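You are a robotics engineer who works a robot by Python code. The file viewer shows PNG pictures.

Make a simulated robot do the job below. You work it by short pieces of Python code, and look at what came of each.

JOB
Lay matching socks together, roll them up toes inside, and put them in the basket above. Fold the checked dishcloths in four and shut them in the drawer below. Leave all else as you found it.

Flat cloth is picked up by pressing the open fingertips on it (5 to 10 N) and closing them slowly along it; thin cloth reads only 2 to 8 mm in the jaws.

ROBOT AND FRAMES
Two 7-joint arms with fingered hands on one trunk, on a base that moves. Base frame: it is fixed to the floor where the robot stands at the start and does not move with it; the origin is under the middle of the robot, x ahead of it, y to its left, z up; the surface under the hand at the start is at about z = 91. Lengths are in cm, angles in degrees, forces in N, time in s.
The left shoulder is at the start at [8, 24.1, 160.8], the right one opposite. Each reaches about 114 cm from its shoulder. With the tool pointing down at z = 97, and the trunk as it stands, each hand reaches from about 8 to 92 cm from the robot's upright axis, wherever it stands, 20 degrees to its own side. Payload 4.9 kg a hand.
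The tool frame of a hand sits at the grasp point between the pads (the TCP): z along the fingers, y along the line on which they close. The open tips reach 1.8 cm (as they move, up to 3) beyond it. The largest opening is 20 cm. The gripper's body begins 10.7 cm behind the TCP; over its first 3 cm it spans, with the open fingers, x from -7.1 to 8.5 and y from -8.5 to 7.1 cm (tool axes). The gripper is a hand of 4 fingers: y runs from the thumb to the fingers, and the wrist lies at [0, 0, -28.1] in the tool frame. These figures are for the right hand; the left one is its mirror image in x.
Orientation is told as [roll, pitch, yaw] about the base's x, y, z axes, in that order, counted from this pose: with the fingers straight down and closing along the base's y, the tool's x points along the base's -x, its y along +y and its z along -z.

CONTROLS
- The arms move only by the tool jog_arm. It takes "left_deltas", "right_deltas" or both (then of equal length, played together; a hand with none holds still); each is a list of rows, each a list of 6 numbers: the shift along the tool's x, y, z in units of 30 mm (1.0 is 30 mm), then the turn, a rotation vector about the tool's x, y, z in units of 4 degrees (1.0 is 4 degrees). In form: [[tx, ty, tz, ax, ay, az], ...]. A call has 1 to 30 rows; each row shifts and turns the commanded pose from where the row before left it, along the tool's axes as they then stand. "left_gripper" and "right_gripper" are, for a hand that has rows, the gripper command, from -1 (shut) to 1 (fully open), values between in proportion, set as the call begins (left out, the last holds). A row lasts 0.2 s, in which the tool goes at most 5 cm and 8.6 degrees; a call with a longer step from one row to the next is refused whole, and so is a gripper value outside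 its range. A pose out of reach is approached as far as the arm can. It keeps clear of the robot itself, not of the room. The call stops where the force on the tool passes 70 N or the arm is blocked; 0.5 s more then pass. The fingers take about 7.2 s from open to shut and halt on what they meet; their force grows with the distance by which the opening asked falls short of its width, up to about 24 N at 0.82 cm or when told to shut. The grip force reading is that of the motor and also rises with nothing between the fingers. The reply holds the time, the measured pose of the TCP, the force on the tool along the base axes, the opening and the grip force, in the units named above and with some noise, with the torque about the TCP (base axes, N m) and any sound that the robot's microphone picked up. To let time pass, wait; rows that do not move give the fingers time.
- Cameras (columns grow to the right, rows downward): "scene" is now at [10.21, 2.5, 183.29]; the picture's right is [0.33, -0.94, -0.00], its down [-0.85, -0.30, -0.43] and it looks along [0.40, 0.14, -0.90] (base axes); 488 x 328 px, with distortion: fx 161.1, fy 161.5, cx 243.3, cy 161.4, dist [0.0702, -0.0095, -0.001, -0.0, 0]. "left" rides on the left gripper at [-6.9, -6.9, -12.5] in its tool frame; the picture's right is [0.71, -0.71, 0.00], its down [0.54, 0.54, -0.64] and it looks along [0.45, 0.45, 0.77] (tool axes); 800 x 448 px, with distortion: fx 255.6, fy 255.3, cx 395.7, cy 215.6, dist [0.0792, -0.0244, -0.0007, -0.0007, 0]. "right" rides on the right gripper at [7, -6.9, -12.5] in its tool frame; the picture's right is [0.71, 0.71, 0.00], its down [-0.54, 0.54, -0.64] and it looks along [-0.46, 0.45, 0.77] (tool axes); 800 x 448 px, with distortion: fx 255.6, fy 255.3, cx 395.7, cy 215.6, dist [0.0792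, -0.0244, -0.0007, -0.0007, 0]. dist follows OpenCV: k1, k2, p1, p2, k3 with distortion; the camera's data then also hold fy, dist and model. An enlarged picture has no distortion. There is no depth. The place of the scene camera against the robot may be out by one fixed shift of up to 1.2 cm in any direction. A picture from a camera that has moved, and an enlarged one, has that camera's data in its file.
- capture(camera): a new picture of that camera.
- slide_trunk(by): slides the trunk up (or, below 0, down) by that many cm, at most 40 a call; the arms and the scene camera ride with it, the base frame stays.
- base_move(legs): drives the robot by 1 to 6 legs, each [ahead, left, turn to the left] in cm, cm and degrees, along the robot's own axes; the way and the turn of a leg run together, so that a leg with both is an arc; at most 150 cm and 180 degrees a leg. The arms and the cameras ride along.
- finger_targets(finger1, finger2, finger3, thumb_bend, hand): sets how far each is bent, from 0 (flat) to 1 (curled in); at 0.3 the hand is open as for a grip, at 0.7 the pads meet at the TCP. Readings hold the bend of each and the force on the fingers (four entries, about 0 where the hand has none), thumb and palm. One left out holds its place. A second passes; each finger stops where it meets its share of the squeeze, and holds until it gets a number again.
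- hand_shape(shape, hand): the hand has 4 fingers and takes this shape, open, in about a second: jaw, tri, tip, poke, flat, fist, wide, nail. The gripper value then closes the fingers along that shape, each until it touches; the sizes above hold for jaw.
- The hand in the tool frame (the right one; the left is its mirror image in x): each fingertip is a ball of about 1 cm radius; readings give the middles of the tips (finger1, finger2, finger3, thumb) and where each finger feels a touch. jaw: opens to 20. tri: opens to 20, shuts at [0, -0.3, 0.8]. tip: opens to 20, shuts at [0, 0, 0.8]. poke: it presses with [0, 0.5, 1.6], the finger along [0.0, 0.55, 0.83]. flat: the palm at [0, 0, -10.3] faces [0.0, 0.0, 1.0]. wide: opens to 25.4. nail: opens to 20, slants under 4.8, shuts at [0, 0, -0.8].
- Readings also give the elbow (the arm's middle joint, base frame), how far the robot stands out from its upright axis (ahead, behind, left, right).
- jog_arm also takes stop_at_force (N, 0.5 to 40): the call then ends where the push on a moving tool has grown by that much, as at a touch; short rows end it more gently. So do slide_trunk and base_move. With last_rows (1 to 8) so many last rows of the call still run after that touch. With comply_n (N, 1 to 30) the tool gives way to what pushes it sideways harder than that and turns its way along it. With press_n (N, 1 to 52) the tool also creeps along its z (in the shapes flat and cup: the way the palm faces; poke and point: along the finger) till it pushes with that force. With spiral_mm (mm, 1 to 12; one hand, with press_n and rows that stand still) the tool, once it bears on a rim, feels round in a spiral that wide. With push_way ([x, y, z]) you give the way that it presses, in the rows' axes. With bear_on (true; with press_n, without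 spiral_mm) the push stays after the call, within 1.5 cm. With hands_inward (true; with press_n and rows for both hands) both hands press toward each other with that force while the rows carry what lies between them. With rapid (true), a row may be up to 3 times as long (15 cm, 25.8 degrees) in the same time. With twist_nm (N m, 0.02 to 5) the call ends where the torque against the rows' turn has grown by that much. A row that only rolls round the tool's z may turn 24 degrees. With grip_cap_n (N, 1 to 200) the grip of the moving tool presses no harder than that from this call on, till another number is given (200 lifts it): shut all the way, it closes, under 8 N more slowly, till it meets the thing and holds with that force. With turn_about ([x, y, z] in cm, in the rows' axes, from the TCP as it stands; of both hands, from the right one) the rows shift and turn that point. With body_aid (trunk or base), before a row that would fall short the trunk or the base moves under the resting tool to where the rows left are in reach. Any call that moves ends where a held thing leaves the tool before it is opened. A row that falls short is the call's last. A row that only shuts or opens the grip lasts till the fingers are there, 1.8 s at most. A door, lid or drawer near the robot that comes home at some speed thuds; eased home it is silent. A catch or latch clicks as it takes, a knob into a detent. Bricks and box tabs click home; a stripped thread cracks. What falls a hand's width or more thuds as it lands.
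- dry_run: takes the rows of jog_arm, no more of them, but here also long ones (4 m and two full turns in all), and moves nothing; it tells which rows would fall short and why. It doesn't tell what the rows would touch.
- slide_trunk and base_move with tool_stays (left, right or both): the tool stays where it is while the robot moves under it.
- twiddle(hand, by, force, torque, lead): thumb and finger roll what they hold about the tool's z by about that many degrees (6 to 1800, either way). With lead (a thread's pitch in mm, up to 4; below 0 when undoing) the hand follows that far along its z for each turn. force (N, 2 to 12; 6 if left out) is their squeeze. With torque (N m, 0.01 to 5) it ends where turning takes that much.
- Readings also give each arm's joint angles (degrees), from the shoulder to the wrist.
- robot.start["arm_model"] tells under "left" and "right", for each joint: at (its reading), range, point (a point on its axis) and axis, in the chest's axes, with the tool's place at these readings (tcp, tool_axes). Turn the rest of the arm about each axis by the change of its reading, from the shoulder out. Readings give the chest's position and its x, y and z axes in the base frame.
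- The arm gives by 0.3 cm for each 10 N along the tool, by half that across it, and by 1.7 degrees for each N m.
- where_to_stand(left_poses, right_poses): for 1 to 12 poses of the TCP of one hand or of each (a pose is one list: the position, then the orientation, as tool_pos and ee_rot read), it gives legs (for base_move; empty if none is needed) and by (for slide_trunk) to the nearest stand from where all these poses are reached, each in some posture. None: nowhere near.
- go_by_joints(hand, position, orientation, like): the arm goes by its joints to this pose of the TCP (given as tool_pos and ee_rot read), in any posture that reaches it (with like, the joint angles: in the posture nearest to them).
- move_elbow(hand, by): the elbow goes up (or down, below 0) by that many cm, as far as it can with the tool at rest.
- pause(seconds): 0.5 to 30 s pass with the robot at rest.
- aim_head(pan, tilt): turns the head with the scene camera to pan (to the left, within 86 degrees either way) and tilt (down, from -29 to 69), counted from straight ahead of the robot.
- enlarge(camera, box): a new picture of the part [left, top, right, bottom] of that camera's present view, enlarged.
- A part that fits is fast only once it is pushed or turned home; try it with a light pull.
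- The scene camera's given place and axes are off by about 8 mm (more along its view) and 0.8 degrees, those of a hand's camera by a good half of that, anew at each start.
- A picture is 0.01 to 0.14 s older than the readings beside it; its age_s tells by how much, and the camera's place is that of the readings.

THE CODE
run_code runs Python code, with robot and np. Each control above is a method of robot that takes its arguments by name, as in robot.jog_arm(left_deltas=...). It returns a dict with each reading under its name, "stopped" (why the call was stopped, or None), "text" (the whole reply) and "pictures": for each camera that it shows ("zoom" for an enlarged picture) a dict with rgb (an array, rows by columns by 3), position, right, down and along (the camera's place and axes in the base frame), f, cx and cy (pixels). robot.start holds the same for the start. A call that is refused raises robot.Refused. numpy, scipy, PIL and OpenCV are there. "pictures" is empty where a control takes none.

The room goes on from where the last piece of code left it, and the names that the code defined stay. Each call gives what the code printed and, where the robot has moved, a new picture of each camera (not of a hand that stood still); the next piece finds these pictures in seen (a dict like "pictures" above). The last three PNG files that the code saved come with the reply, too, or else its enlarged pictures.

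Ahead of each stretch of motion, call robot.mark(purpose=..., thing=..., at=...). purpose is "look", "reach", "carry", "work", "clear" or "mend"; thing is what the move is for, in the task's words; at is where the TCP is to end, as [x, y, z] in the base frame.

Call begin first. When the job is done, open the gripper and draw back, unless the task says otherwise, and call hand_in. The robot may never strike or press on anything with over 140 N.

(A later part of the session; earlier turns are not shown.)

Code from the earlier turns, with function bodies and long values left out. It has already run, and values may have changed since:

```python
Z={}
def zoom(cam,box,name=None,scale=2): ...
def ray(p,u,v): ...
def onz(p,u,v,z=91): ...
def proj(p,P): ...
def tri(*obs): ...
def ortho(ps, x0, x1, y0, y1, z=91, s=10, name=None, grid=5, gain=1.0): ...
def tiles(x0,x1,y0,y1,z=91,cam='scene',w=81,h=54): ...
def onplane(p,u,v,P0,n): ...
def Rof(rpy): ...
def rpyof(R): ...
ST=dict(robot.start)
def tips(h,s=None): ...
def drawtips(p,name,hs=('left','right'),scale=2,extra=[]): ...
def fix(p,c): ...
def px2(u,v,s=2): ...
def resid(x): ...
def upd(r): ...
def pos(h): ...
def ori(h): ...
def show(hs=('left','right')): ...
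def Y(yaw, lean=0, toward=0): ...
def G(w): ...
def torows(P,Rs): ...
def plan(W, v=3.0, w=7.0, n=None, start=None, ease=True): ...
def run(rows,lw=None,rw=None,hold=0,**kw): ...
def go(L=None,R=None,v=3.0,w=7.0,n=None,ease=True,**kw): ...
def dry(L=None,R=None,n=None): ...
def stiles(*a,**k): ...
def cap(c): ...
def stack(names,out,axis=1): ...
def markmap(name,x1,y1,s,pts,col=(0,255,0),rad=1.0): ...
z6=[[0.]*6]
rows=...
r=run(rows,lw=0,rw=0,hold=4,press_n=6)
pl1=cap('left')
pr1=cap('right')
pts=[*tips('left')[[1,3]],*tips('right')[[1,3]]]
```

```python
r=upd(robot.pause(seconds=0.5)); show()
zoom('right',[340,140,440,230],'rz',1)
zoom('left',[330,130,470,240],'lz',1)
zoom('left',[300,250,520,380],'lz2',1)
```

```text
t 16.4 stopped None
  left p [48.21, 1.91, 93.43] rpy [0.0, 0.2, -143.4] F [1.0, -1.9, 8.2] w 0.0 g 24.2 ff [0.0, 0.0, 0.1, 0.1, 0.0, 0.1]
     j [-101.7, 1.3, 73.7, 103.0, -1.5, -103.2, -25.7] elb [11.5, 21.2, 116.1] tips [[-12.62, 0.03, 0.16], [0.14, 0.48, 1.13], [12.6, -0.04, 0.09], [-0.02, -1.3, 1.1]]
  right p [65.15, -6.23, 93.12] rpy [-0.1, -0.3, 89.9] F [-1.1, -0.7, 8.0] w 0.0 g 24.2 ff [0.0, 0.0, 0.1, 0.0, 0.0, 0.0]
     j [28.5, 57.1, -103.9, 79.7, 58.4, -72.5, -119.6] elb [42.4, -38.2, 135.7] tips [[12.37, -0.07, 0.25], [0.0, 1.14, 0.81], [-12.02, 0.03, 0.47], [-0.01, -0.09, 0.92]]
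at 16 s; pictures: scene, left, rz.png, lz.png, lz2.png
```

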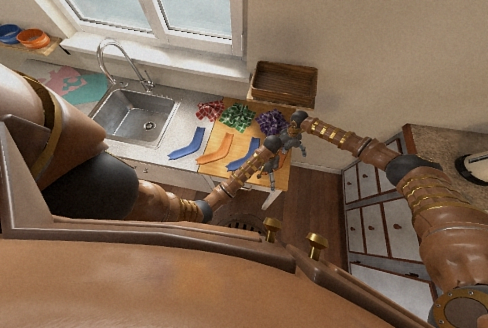

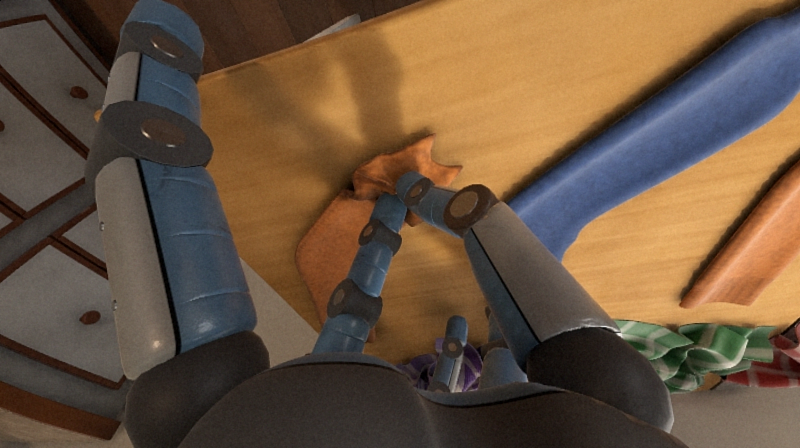

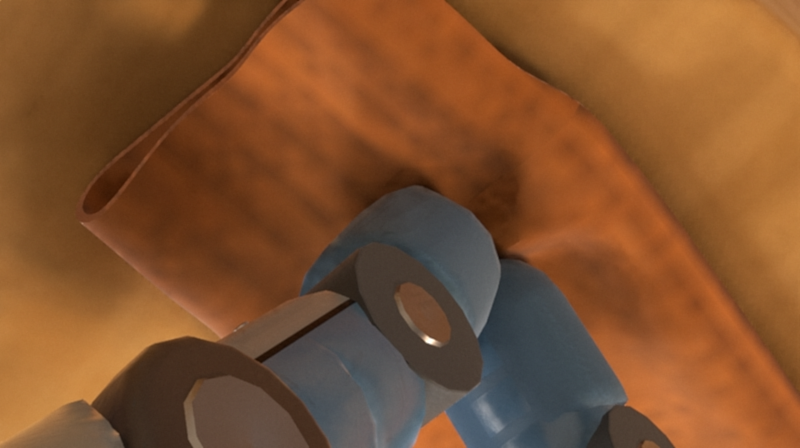

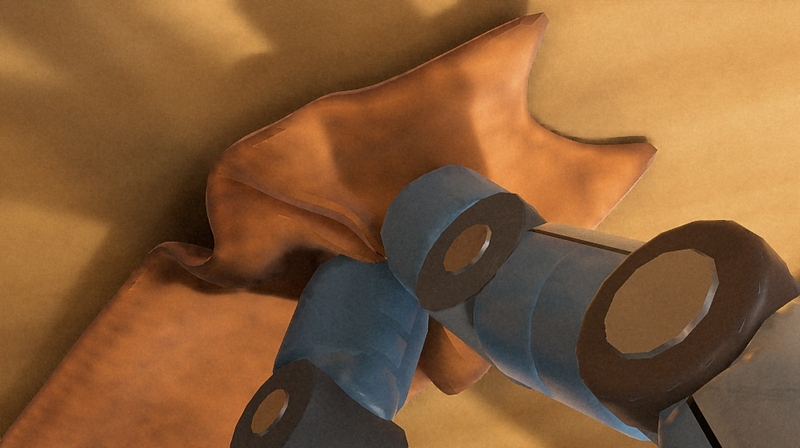

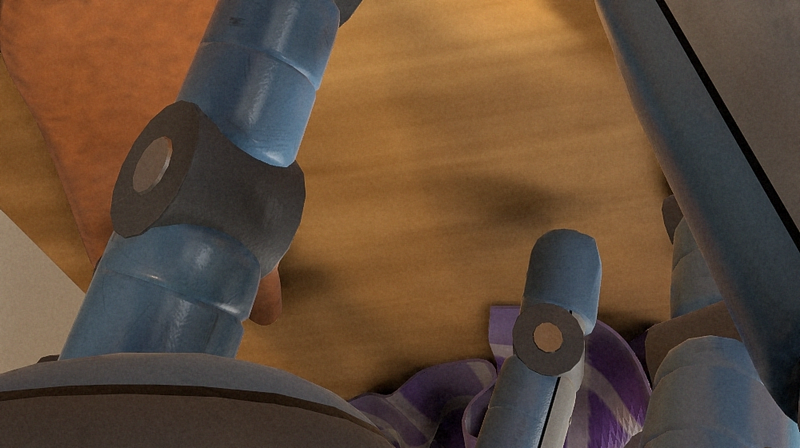

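```python
robot.mark(purpose='carry',thing='orange sock',at=[43.0,38,94])
r=go(L=[((48.1,2.6,97.5),None)],R=[((64.6,-5.6,97.5),None)],n=5)
show()
zoom('left',[260,100,500,360],'lz',1);zoom('right',[280,80,540,340],'rz',1)
```

```text
t 17.9 stopped None
  left p [48.07, 2.67, 97.21] rpy [0.0, 0.1, -143.4] F [-0.4, 0.6, -0.8] w 0.0 g 24.4 ff [0.1, 0.0, 0.0, 0.0, 0.1, 0.1]
     j [-90.6, 1.1, 63.0, 108.2, -1.3, -108.5, -26.2] elb [11.7, 21.3, 116.1] tips [[-11.48, -0.04, 0.75], [0.14, 0.48, 1.13], [11.57, 0.09, 0.65], [0.02, -1.29, 1.2]]
  right p [64.56, -5.62, 97.16] rpy [-0.2, -0.2, 89.9] F [0.2, 0.0, -0.8] w 0.02 g 3.4 ff [0.0, 0.0, 0.0, 0.0, 0.0, 0.1]
     j [29.8, 59.1, -102.9, 85.7, 58.9, -76.3, -116.7] elb [42.9, -39.4, 137.1] tips [[11.13, -0.01, 0.83], [0.04, 0.95, 0.64], [-11.06, -0.02, 0.81], [0.04, -0.41, 0.67]]
at 18 s; pictures: scene, right, left, lz.png, rz.png
```

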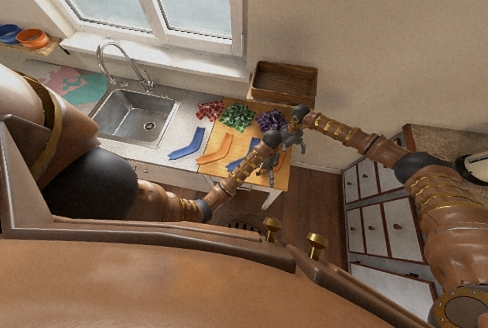

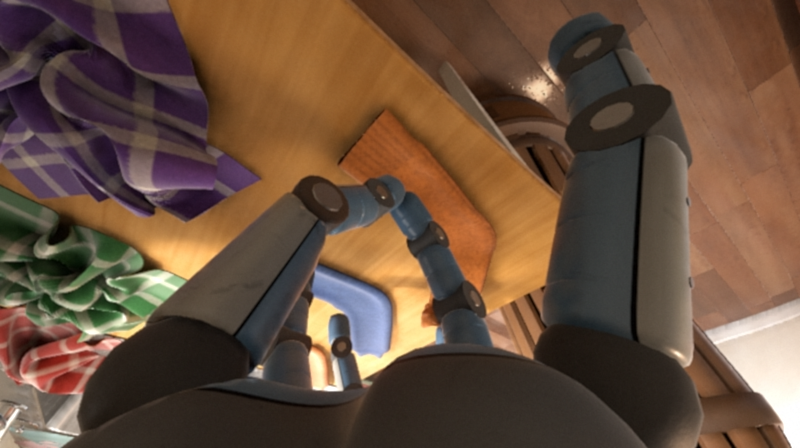

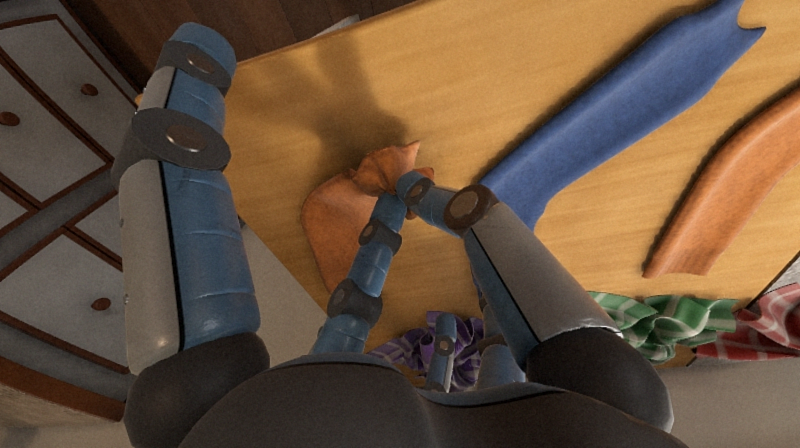

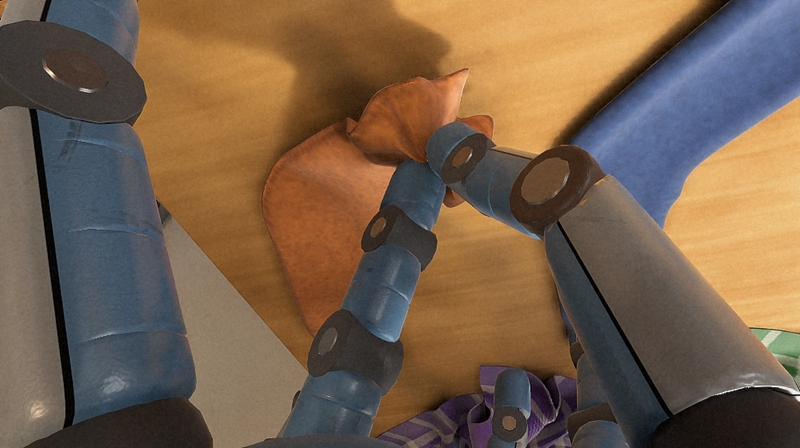

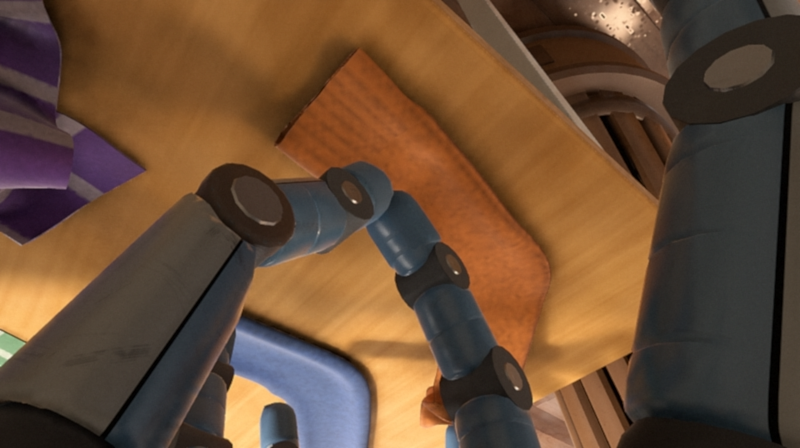

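```python
pl1=cap('left');pr1=cap('right')
pts=[*tips('left'),*tips('right')]
ortho(stiles(38,80,-15,15),38,80,-15,15,z=91.3,s=20,name='o1');markmap('o1',80,15,20,pts)
ortho(pr1,38,80,-15,15,z=91.3,s=20,name='o2');markmap('o2',80,15,20,pts)
stack(['o1','o2'],'o')
```

```text
at 18 s; pictures: o.png
```

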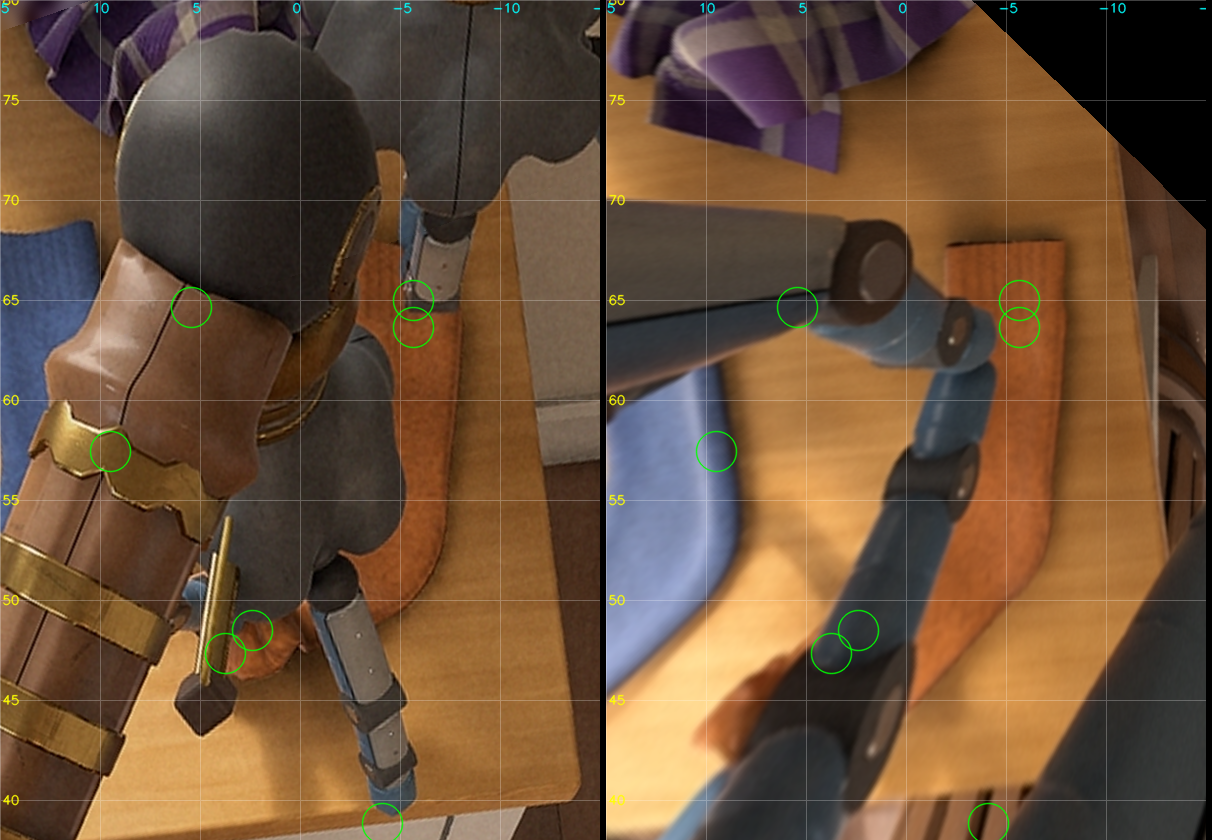

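```python
robot.mark(purpose='mend',thing='orange sock',at=[65.3,-5.0,93])
r=go(R=[((64.8,-5.4,99),Y(55)),((65.2,-5.1,98.5),Y(10)),((65.3,-5.0,95),Y(0)),((65.3,-5.0,93.2),None)],rw=5.6,v=1.6,n=18)
r=run({'right':z6*4},press_n=4)
show(['right'])
zoom('right',[280,80,540,340],'rz',1)
```

```text
t 22.9 stopped None
  right p [65.3, -4.98, 92.99] rpy [-0.1, -0.1, 0.0] F [-0.2, -1.8, 2.2] w 5.68 g 0.0 ff [0.1, 0.3, 0.0, 0.0, 0.0, 0.0]
     j [28.2, 44.8, -88.3, 78.6, 44.8, -83.1, -37.4] elb [37.79, -35.4, 129.1] tips [[14.6, -0.04, -1.24], [-0.01, 3.78, 0.77], [-14.4, -0.03, -1.12], [-0.01, -3.75, 0.75]]
at 23 s; pictures: scene, right, rz.png
```

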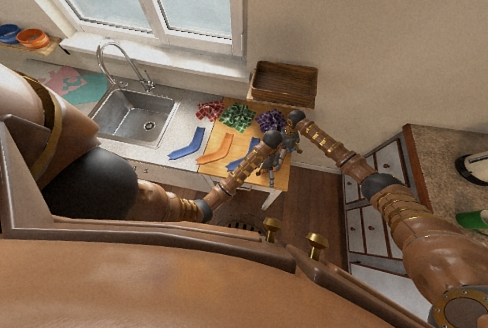

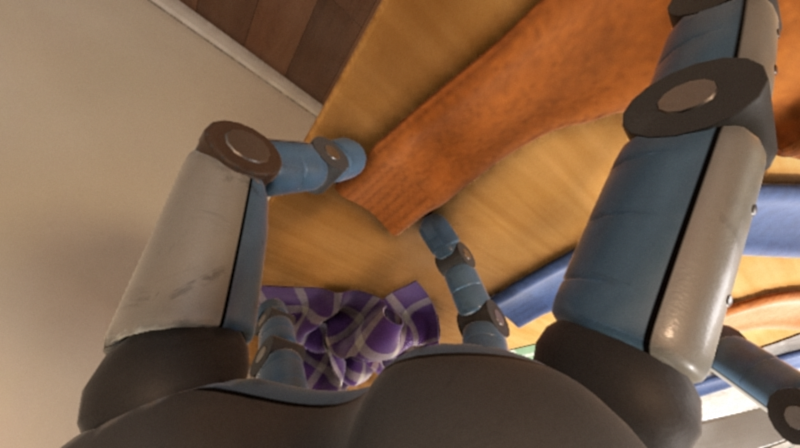

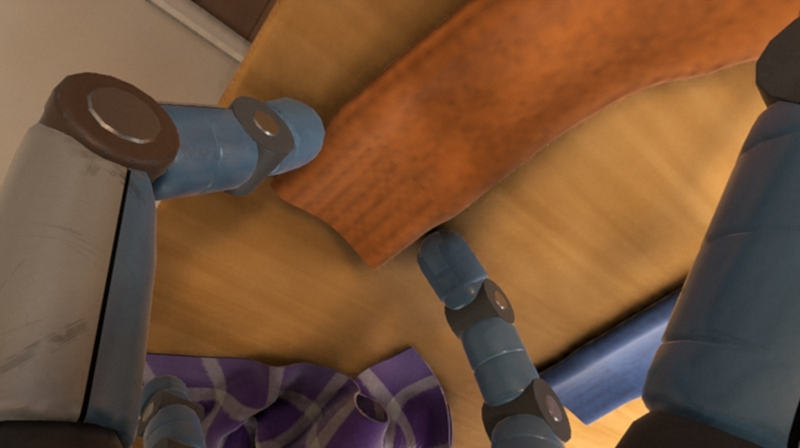

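```python
robot.mark(purpose='mend',thing='orange sock',at=[65.3,-5.0,93])
r=run({'right':z6*13},rw=0,press_n=3)
show(['right'])
zoom('right',[280,80,540,340],'rz',1)
```

```text
t 28.1 stopped None
  right p [65.36, -5.06, 93.31] rpy [-0.1, -0.1, 0.0] F [-0.4, -1.7, 3.0] w 0.0 g 24.3 ff [0.0, 1.1, 0.0, 0.0, 0.1, 0.1]
     j [28.3, 44.9, -88.1, 79.0, 44.9, -83.4, -37.3] elb [37.8, -35.5, 129.2] tips [[11.53, 0.04, 0.6], [0.18, 1.34, 1.11], [-11.65, 0.03, 0.59], [-0.01, -0.59, 1.04]]
at 28 s; pictures: scene, right, rz.png
```

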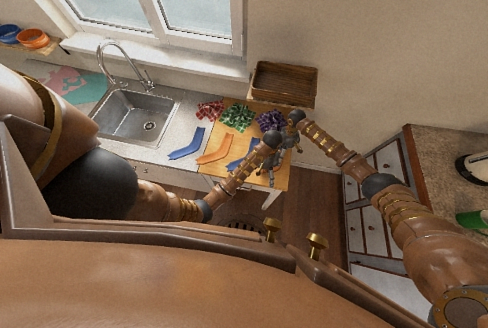

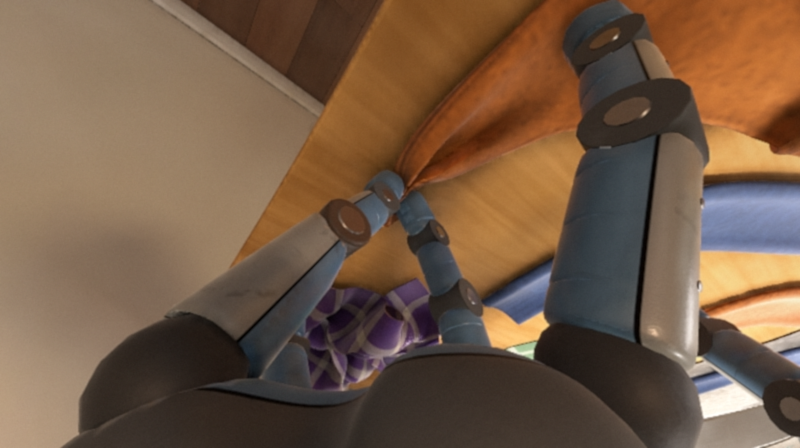

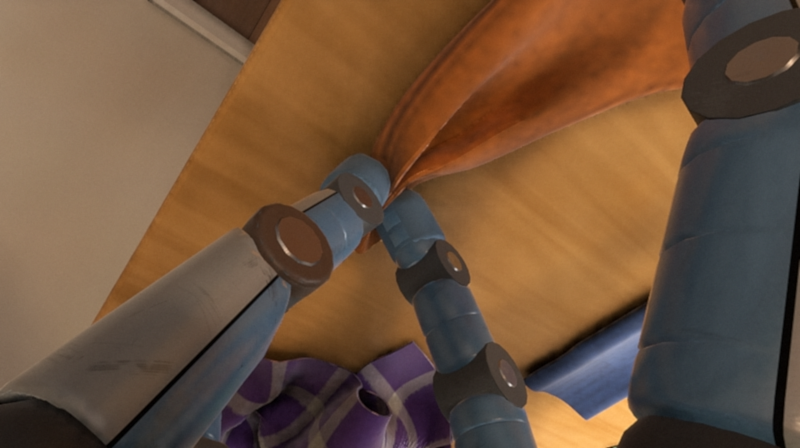

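```python
robot.mark(purpose='carry',thing='orange sock',at=[45.0,36.5,94])
r=go(L=[((47.0,4.5,101),None),((44.0,15,103),None),((43.8,28,102.5),None),((44.6,34.5,98.5),None)],
     R=[((64.8,-3,100),None),((62.0,8.5,103),None),((62.0,22,102.5),None),((63.2,28.8,98.5),None)],v=2.4)
show()
zoom('scene',[180,115,280,182],'sz',1)
```

```text
t 33.9 stopped None
  left p [44.66, 34.51, 98.45] rpy [0.0, 0.1, -143.4] F [-1.2, -0.4, 0.6] w 0.0 g 24.1 ff [0.0, 0.1, 0.0, 0.1, 0.1, 0.1]
     j [-73.8, -33.6, 63.0, 119.3, 29.9, -100.7, -31.9] elb [5.1, 47.4, 122.5] tips [[-11.48, -0.04, 0.75], [0.14, 0.48, 1.13], [11.57, 0.09, 0.65], [0.02, -1.29, 1.2]]
  right p [63.2, 28.87, 98.53] rpy [-0.2, 0.0, 0.0] F [-0.7, -1.3, 1.5] w 0.0 g 24.2 ff [0.1, 0.0, 0.1, 0.0, 0.0, 0.0]
     j [-23.1, 57.2, -69.6, 42.2, 53.4, -78.1, -26.7] elb [41.8, -5.5, 137.8] tips [[11.53, 0.04, 0.6], [0.18, 1.34, 1.11], [-11.65, 0.03, 0.59], [-0.01, -0.59, 1.04]]
at 34 s; pictures: scene, right, left, sz.png
```

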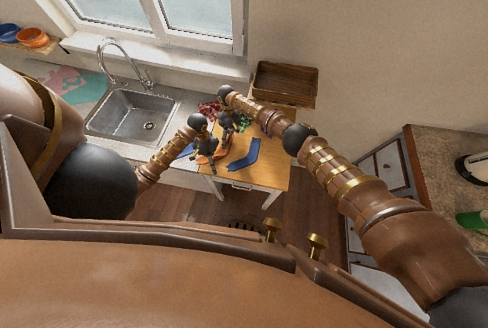

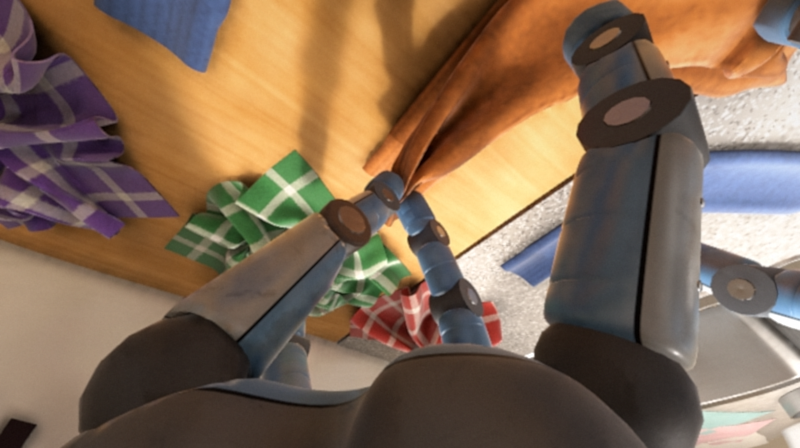

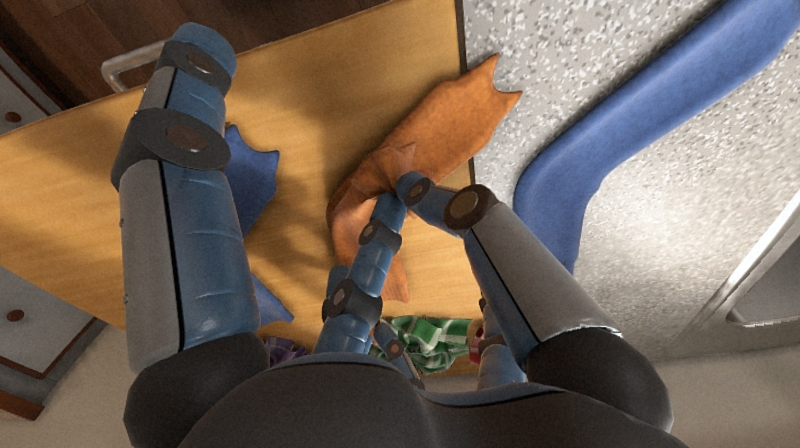

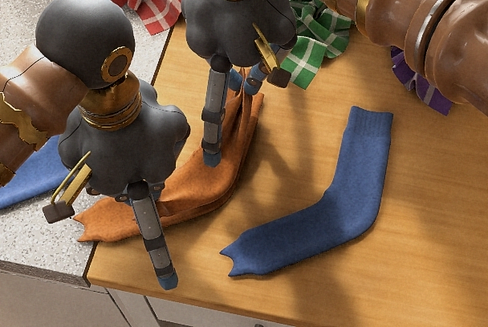

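```python
zoom('scene',[188,125,248,172],'sz',2)
zoom('left',[300,40,560,320],'lz',2)
```

```text
at 37 s; pictures: sz.png, lz.png
```

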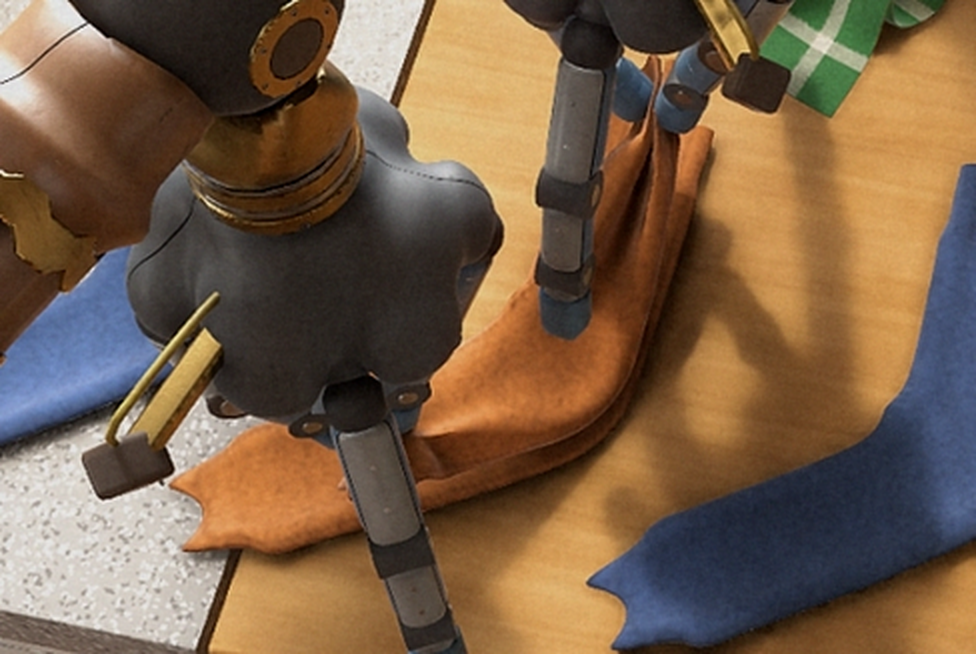

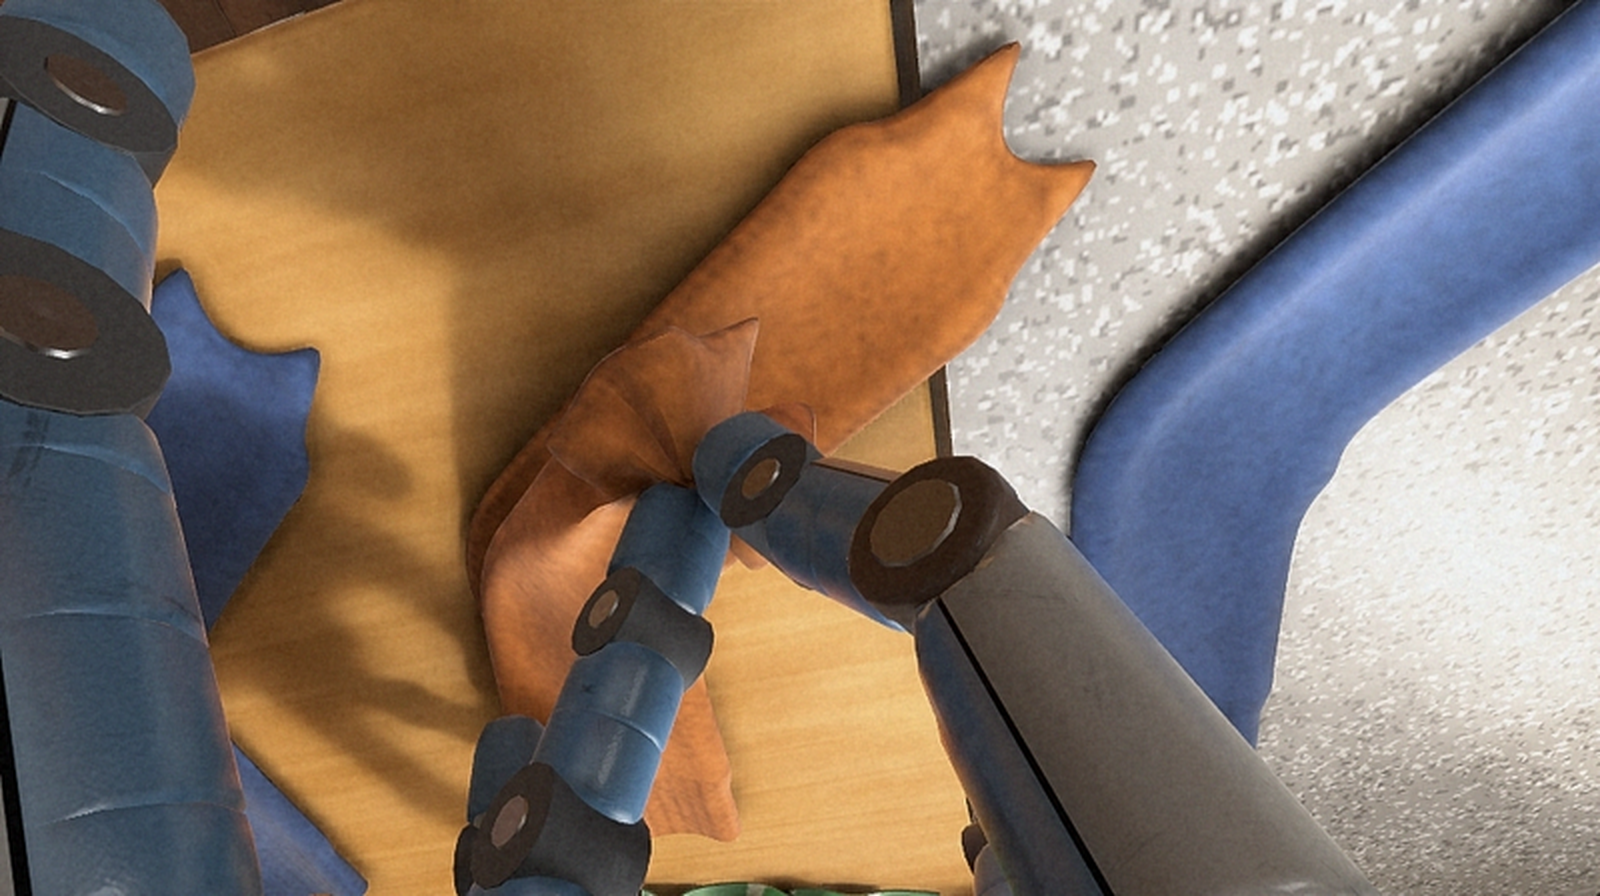

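```python
r=go(L=[((44.8,36.2,96),None),((44.9,36.6,94.2),None)],R=[((63.4,30.2,96),None),((63.5,30.5,94.2),None)],n=6)
show()
robot.mark(purpose='clear',thing='orange sock',at=[43.4,38.4,99])
r=go(L=[((43.6,38.2,93.8),None)],R=[((63.5,30.5,93.8),None)],lw=4.5,rw=4.5,n=11)
show()
zoom('scene',[188,125,248,172],'sz',2)
zoom('left',[300,40,560,320],'lz',1)
```

```text
t 42.7 stopped None
  left p [44.92, 36.63, 94.2] rpy [0.0, 0.1, -143.5] F [-0.7, -0.6, 1.6] w 0.0 g 24.2 ff [0.0, 0.0, 0.0, 0.0, 0.0, 0.0]
     j [-73.2, -34.4, 61.7, 113.3, 29.7, -94.4, -34.5] elb [4.6, 47.8, 122.8] tips [[-11.48, -0.04, 0.75], [0.14, 0.48, 1.13], [11.57, 0.09, 0.65], [0.02, -1.29, 1.2]]
  right p [63.56, 30.51, 94.14] rpy [-0.2, 0.0, 0.0] F [0.5, -0.2, 0.9] w 0.0 g 23.9 ff [0.1, 0.1, 0.0, 0.1, 0.1, 0.0]
     j [-38.5, 61.6, -70.2, 12.0, 64.5, -66.2, -39.0] elb [36.9, 3.9, 140.8] tips [[11.53, 0.04, 0.6], [0.18, 1.34, 1.11], [-11.65, 0.03, 0.59], [-0.01, -0.59, 1.04]]
t 46.2 stopped None
  left p [43.58, 38.23, 93.79] rpy [0.1, 0.1, -143.5] F [-0.4, -1.0, 0.5] w 4.52 g 0.0 ff [0.0, 0.0, 0.0, 0.1, 0.0, 0.1]
     j [-70.5, -36.2, 59.9, 113.8, 30.6, -92.9, -35.5] elb [3.1, 48.6, 123.4] tips [[-14.61, 0.01, -1.41], [-0.06, 3.37, 0.91], [14.46, 0.03, -1.21], [0.01, -3.13, 0.8]]
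  right p [63.39, 30.5, 93.79] rpy [-0.2, 0.0, 0.0] F [0.5, -0.8, 0.4] w 4.6 g 0.1 ff [0.0, 0.0, 0.1, 0.0, 0.0, 0.1]
     j [-39.7, 61.4, -66.4, 10.1, 61.7, -65.8, -40.1] elb [36.4, 4.4, 140.8] tips [[14.64, -0.02, -1.28], [-0.02, 3.32, 0.77], [-14.58, 0.03, -1.31], [-0.02, -3.3, 0.79]]
at 46 s; pictures: scene, right, left, sz.png, lz.png
```

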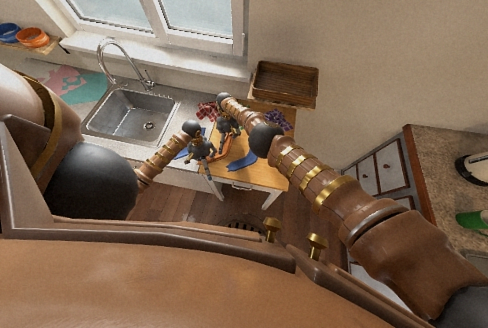

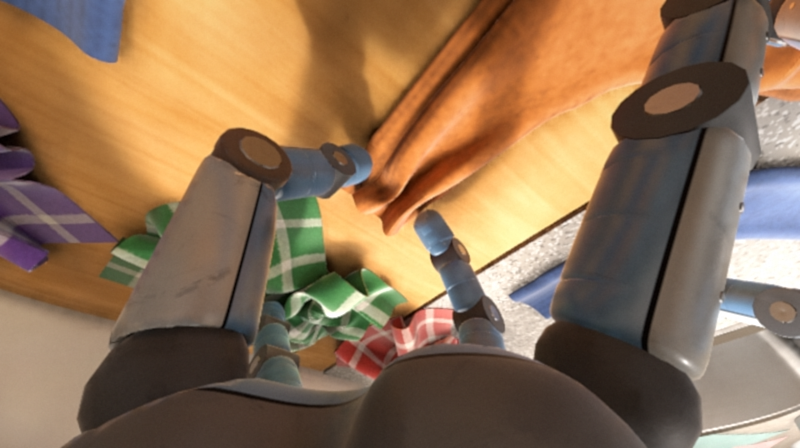

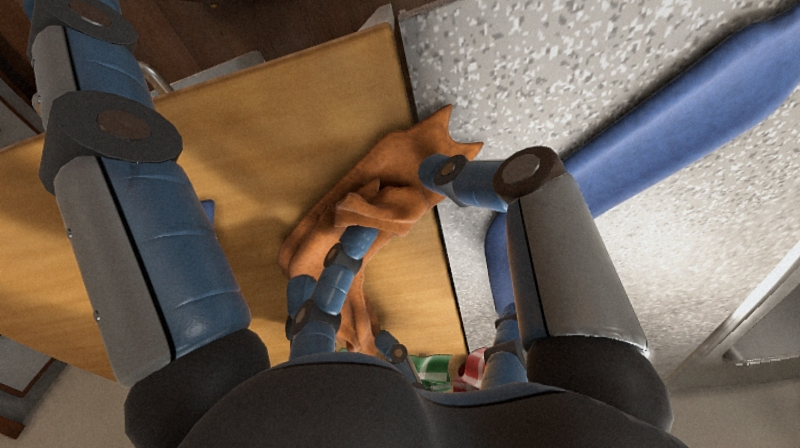

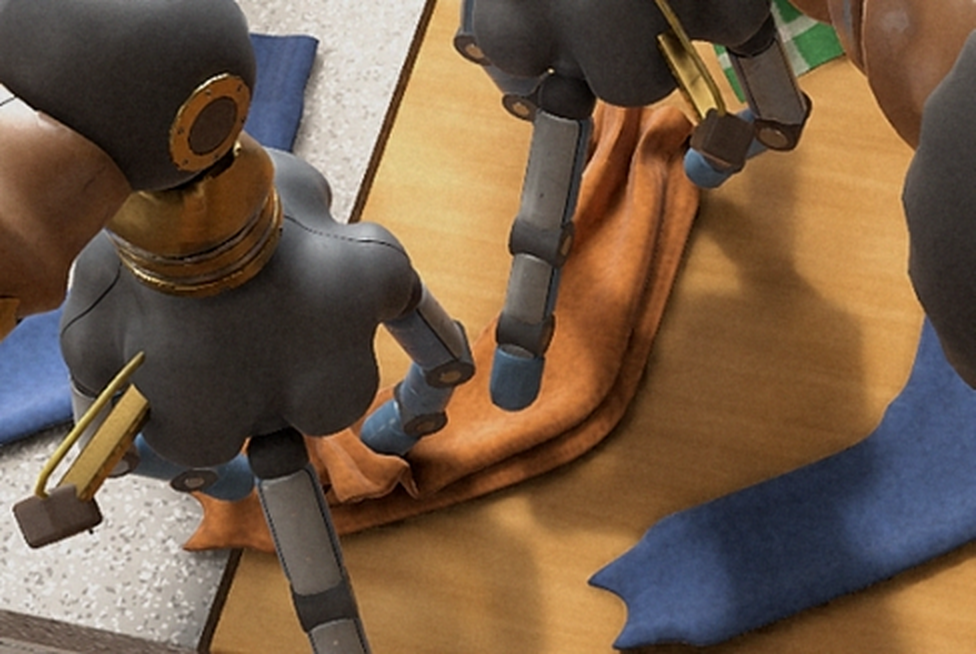

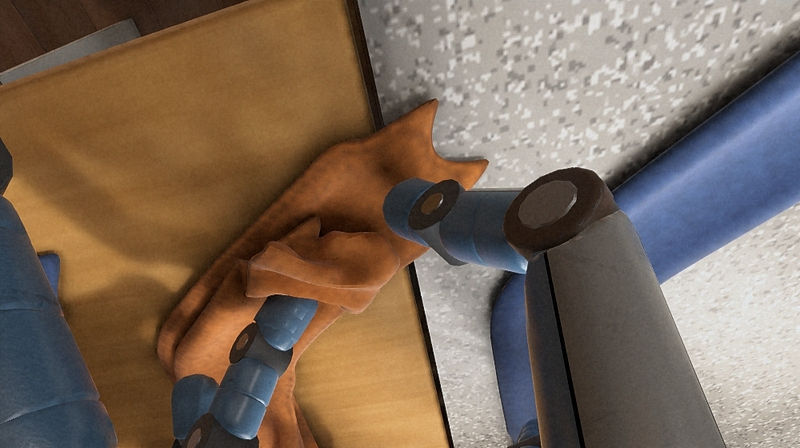

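```python
zoom('left',[310,140,460,260],'lz0',2)
robot.mark(purpose='clear',thing='orange sock',at=[43.2,38.6,99])
r=go(L=[((43.2,38.6,99),None)],R=[((62.0,30.0,100),None)],n=5)
show()
zoom('scene',[188,125,248,172],'sz',2)
zoom('left',[320,90,480,250],'lz',2)
```

```text
t 48.3 stopped None
  left p [43.23, 38.57, 98.9] rpy [0.0, 0.1, -143.5] F [-0.8, 0.0, -1.4] w 4.52 g 0.0 ff [0.1, 0.0, 0.0, 0.0, 0.0, 0.1]
     j [-70.4, -37.2, 63.2, 119.9, 32.9, -99.0, -34.7] elb [2.9, 49.4, 124.0] tips [[-14.61, 0.01, -1.41], [-0.06, 3.37, 0.91], [14.46, 0.03, -1.21], [0.01, -3.13, 0.8]]
  right p [62.01, 29.96, 100.02] rpy [-0.2, 0.0, 0.0] F [0.3, -1.2, -0.6] w 4.6 g 0.0 ff [0.0, 0.0, 0.0, 0.1, 0.1, 0.0]
     j [-22.5, 58.5, -72.9, 45.4, 55.9, -79.1, -23.6] elb [42.3, -5.6, 138.5] tips [[14.64, -0.02, -1.28], [-0.02, 3.32, 0.77], [-14.58, 0.03, -1.31], [-0.02, -3.3, 0.79]]
at 48 s; pictures: scene, right, left, lz0.png, sz.png, lz.png
```

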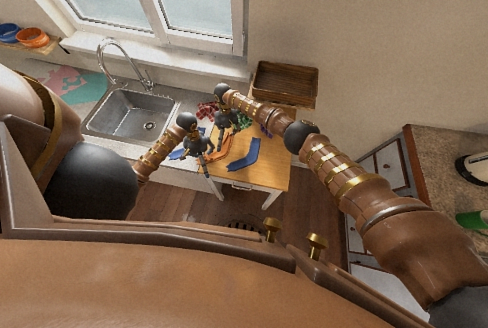

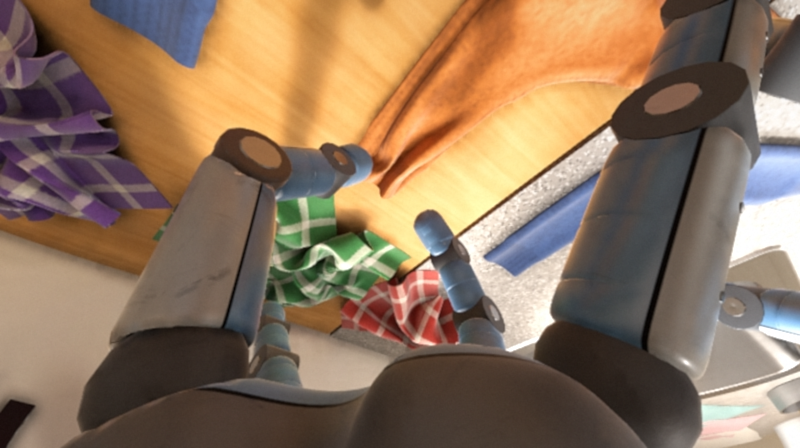

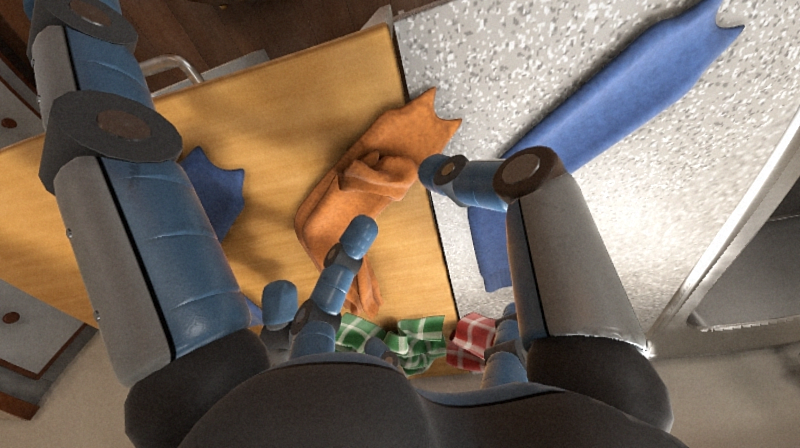

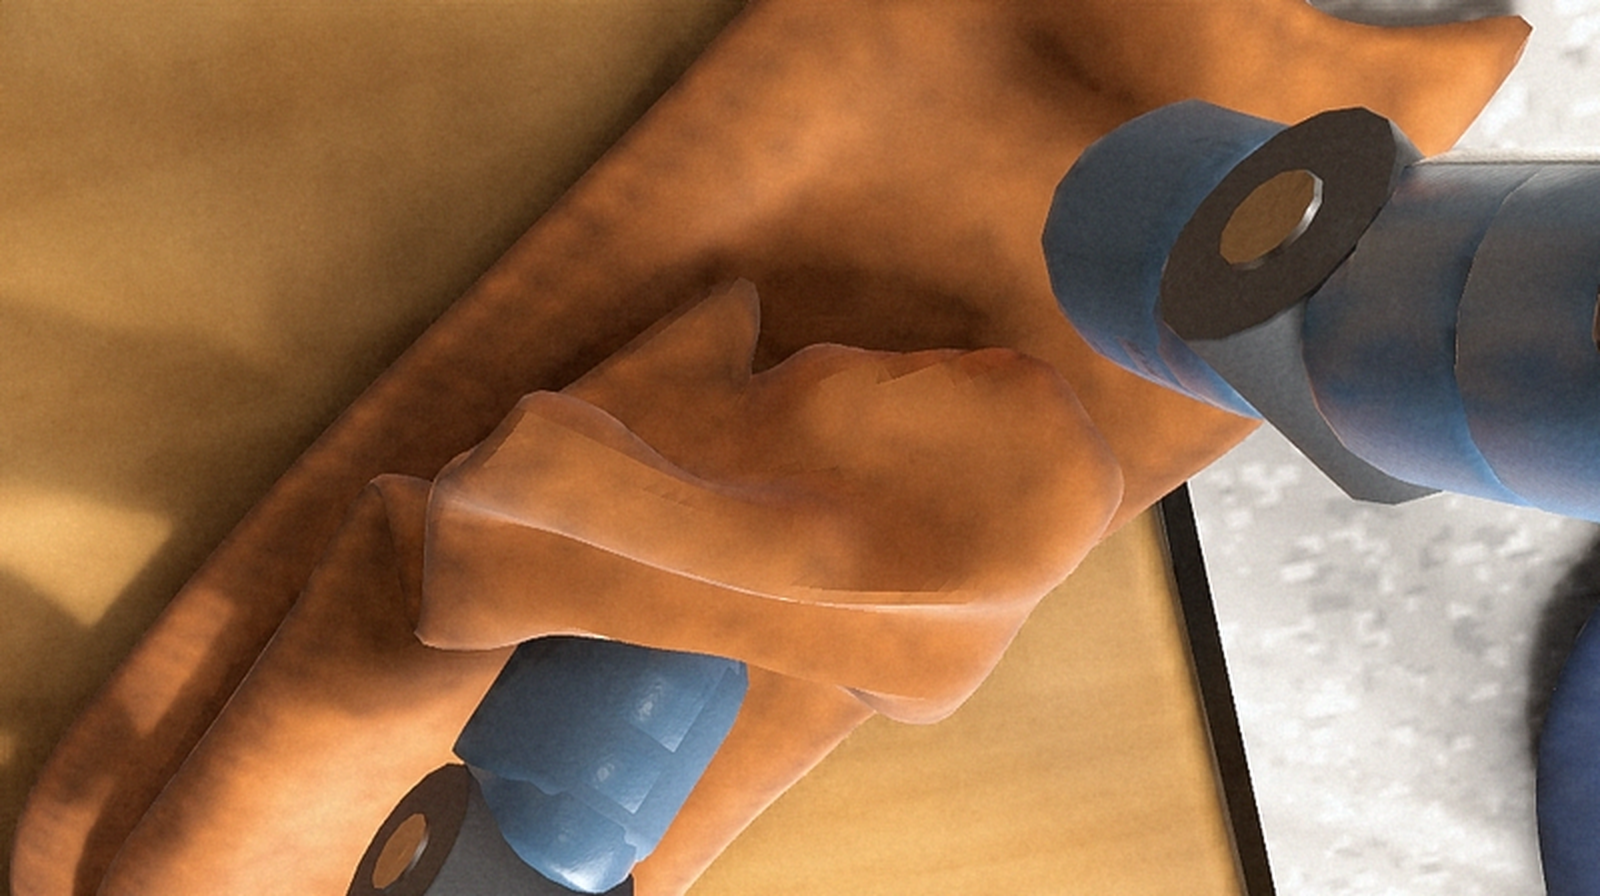

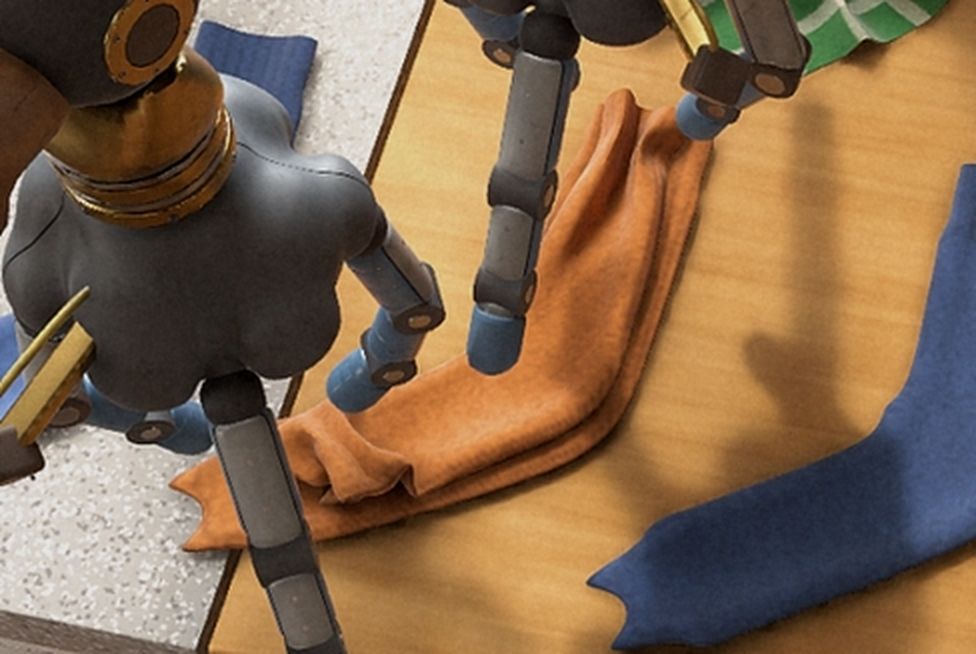

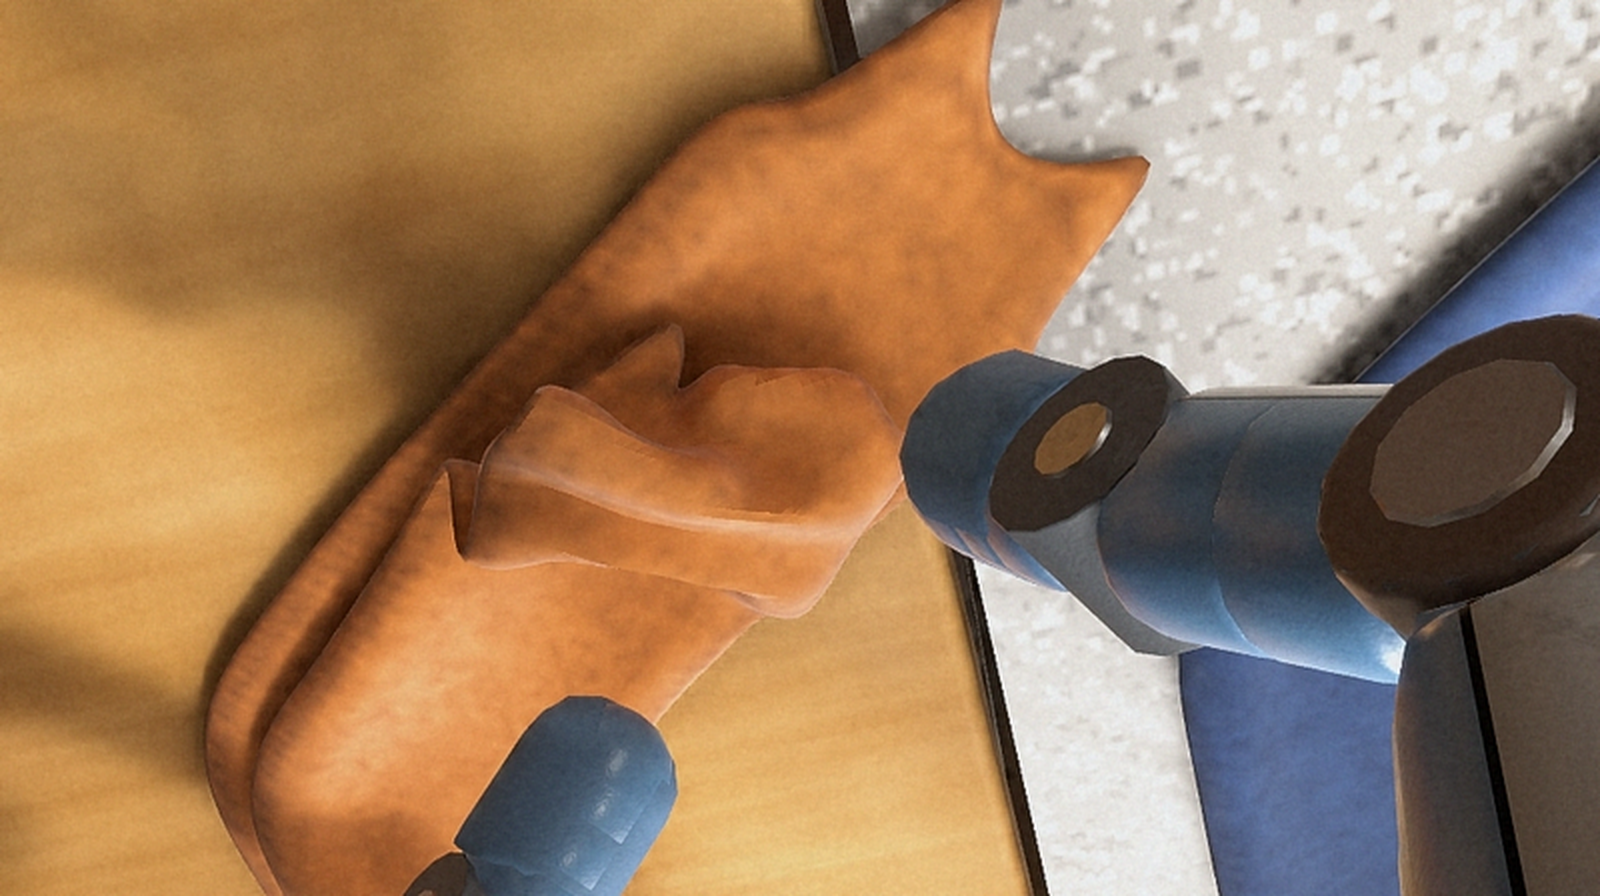

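```python
def T(*obs,s=2):
    o=[]
    for n,u,v in obs:
        p=Z[n]
        if np.linalg.norm(np.array(p['position'])-np.array(ST['chest position']))<35: p=fix(p,'scene')
        o.append((p,*px2(u,v,s)))
    return tri(*o)
for n,a,b,c in [('horn',(745,283),(675,328),(322,500)),('lobe',(1030,355),(850,370),None),('lobeR',(1120,490),(905,465),None),('pleatL',(535,395),(543,388),(342,502)),('pleatL2',(420,635),(465,555),(410,465)),('pleatR',(930,720),(790,615),(335,402))]:
    print(n,T(('lz0',*a),('lz',*b)), T(('lz0',*a),('lz',*b),('sz',*c)) if c else '')
print(T(('lz',995,-3),('sz',183,549)),T(('lz',1147,160),('sz',169,486)))
ortho(cap('left'),32,70,20,50,z=92.3,s=22,name='o1')
ortho(stiles(32,70,20,50),32,70,20,50,z=92.3,s=22,name='o2')
stack(['o1','o2'],'o')
```

```text
horn (array([42.67, 37.21, 91.57]), [0.0, 0.0]) (array([42.38, 37.25, 91.92]), [0.07, 0.11, 0.18])
lobe (array([43.44, 39.67, 92.1 ]), [0.01, 0.01]) 
lobeR (array([45.35, 40.34, 91.75]), [0.01, 0.01]) 
pleatL (array([42.7 , 35.43, 92.87]), [0.04, 0.04]) (array([41.98, 35.69, 93.86]), [0.12, 0.19, 0.26])
pleatL2 (array([45.59, 33.41, 92.42]), [0.07, 0.07]) (array([44.68, 33.81, 93.44]), [0.15, 0.2, 0.25])
pleatR (array([47.41, 38.24, 92.49]), [0.0, 0.0]) (array([46.47, 38.25, 93.39]), [0.1, 0.24, 0.31])
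(array([38.58, 42.11, 91.43]), [0.3, 0.3]) (array([40.87, 43.89, 91.86]), [0.21, 0.21])
at 48 s; pictures: o.png
```

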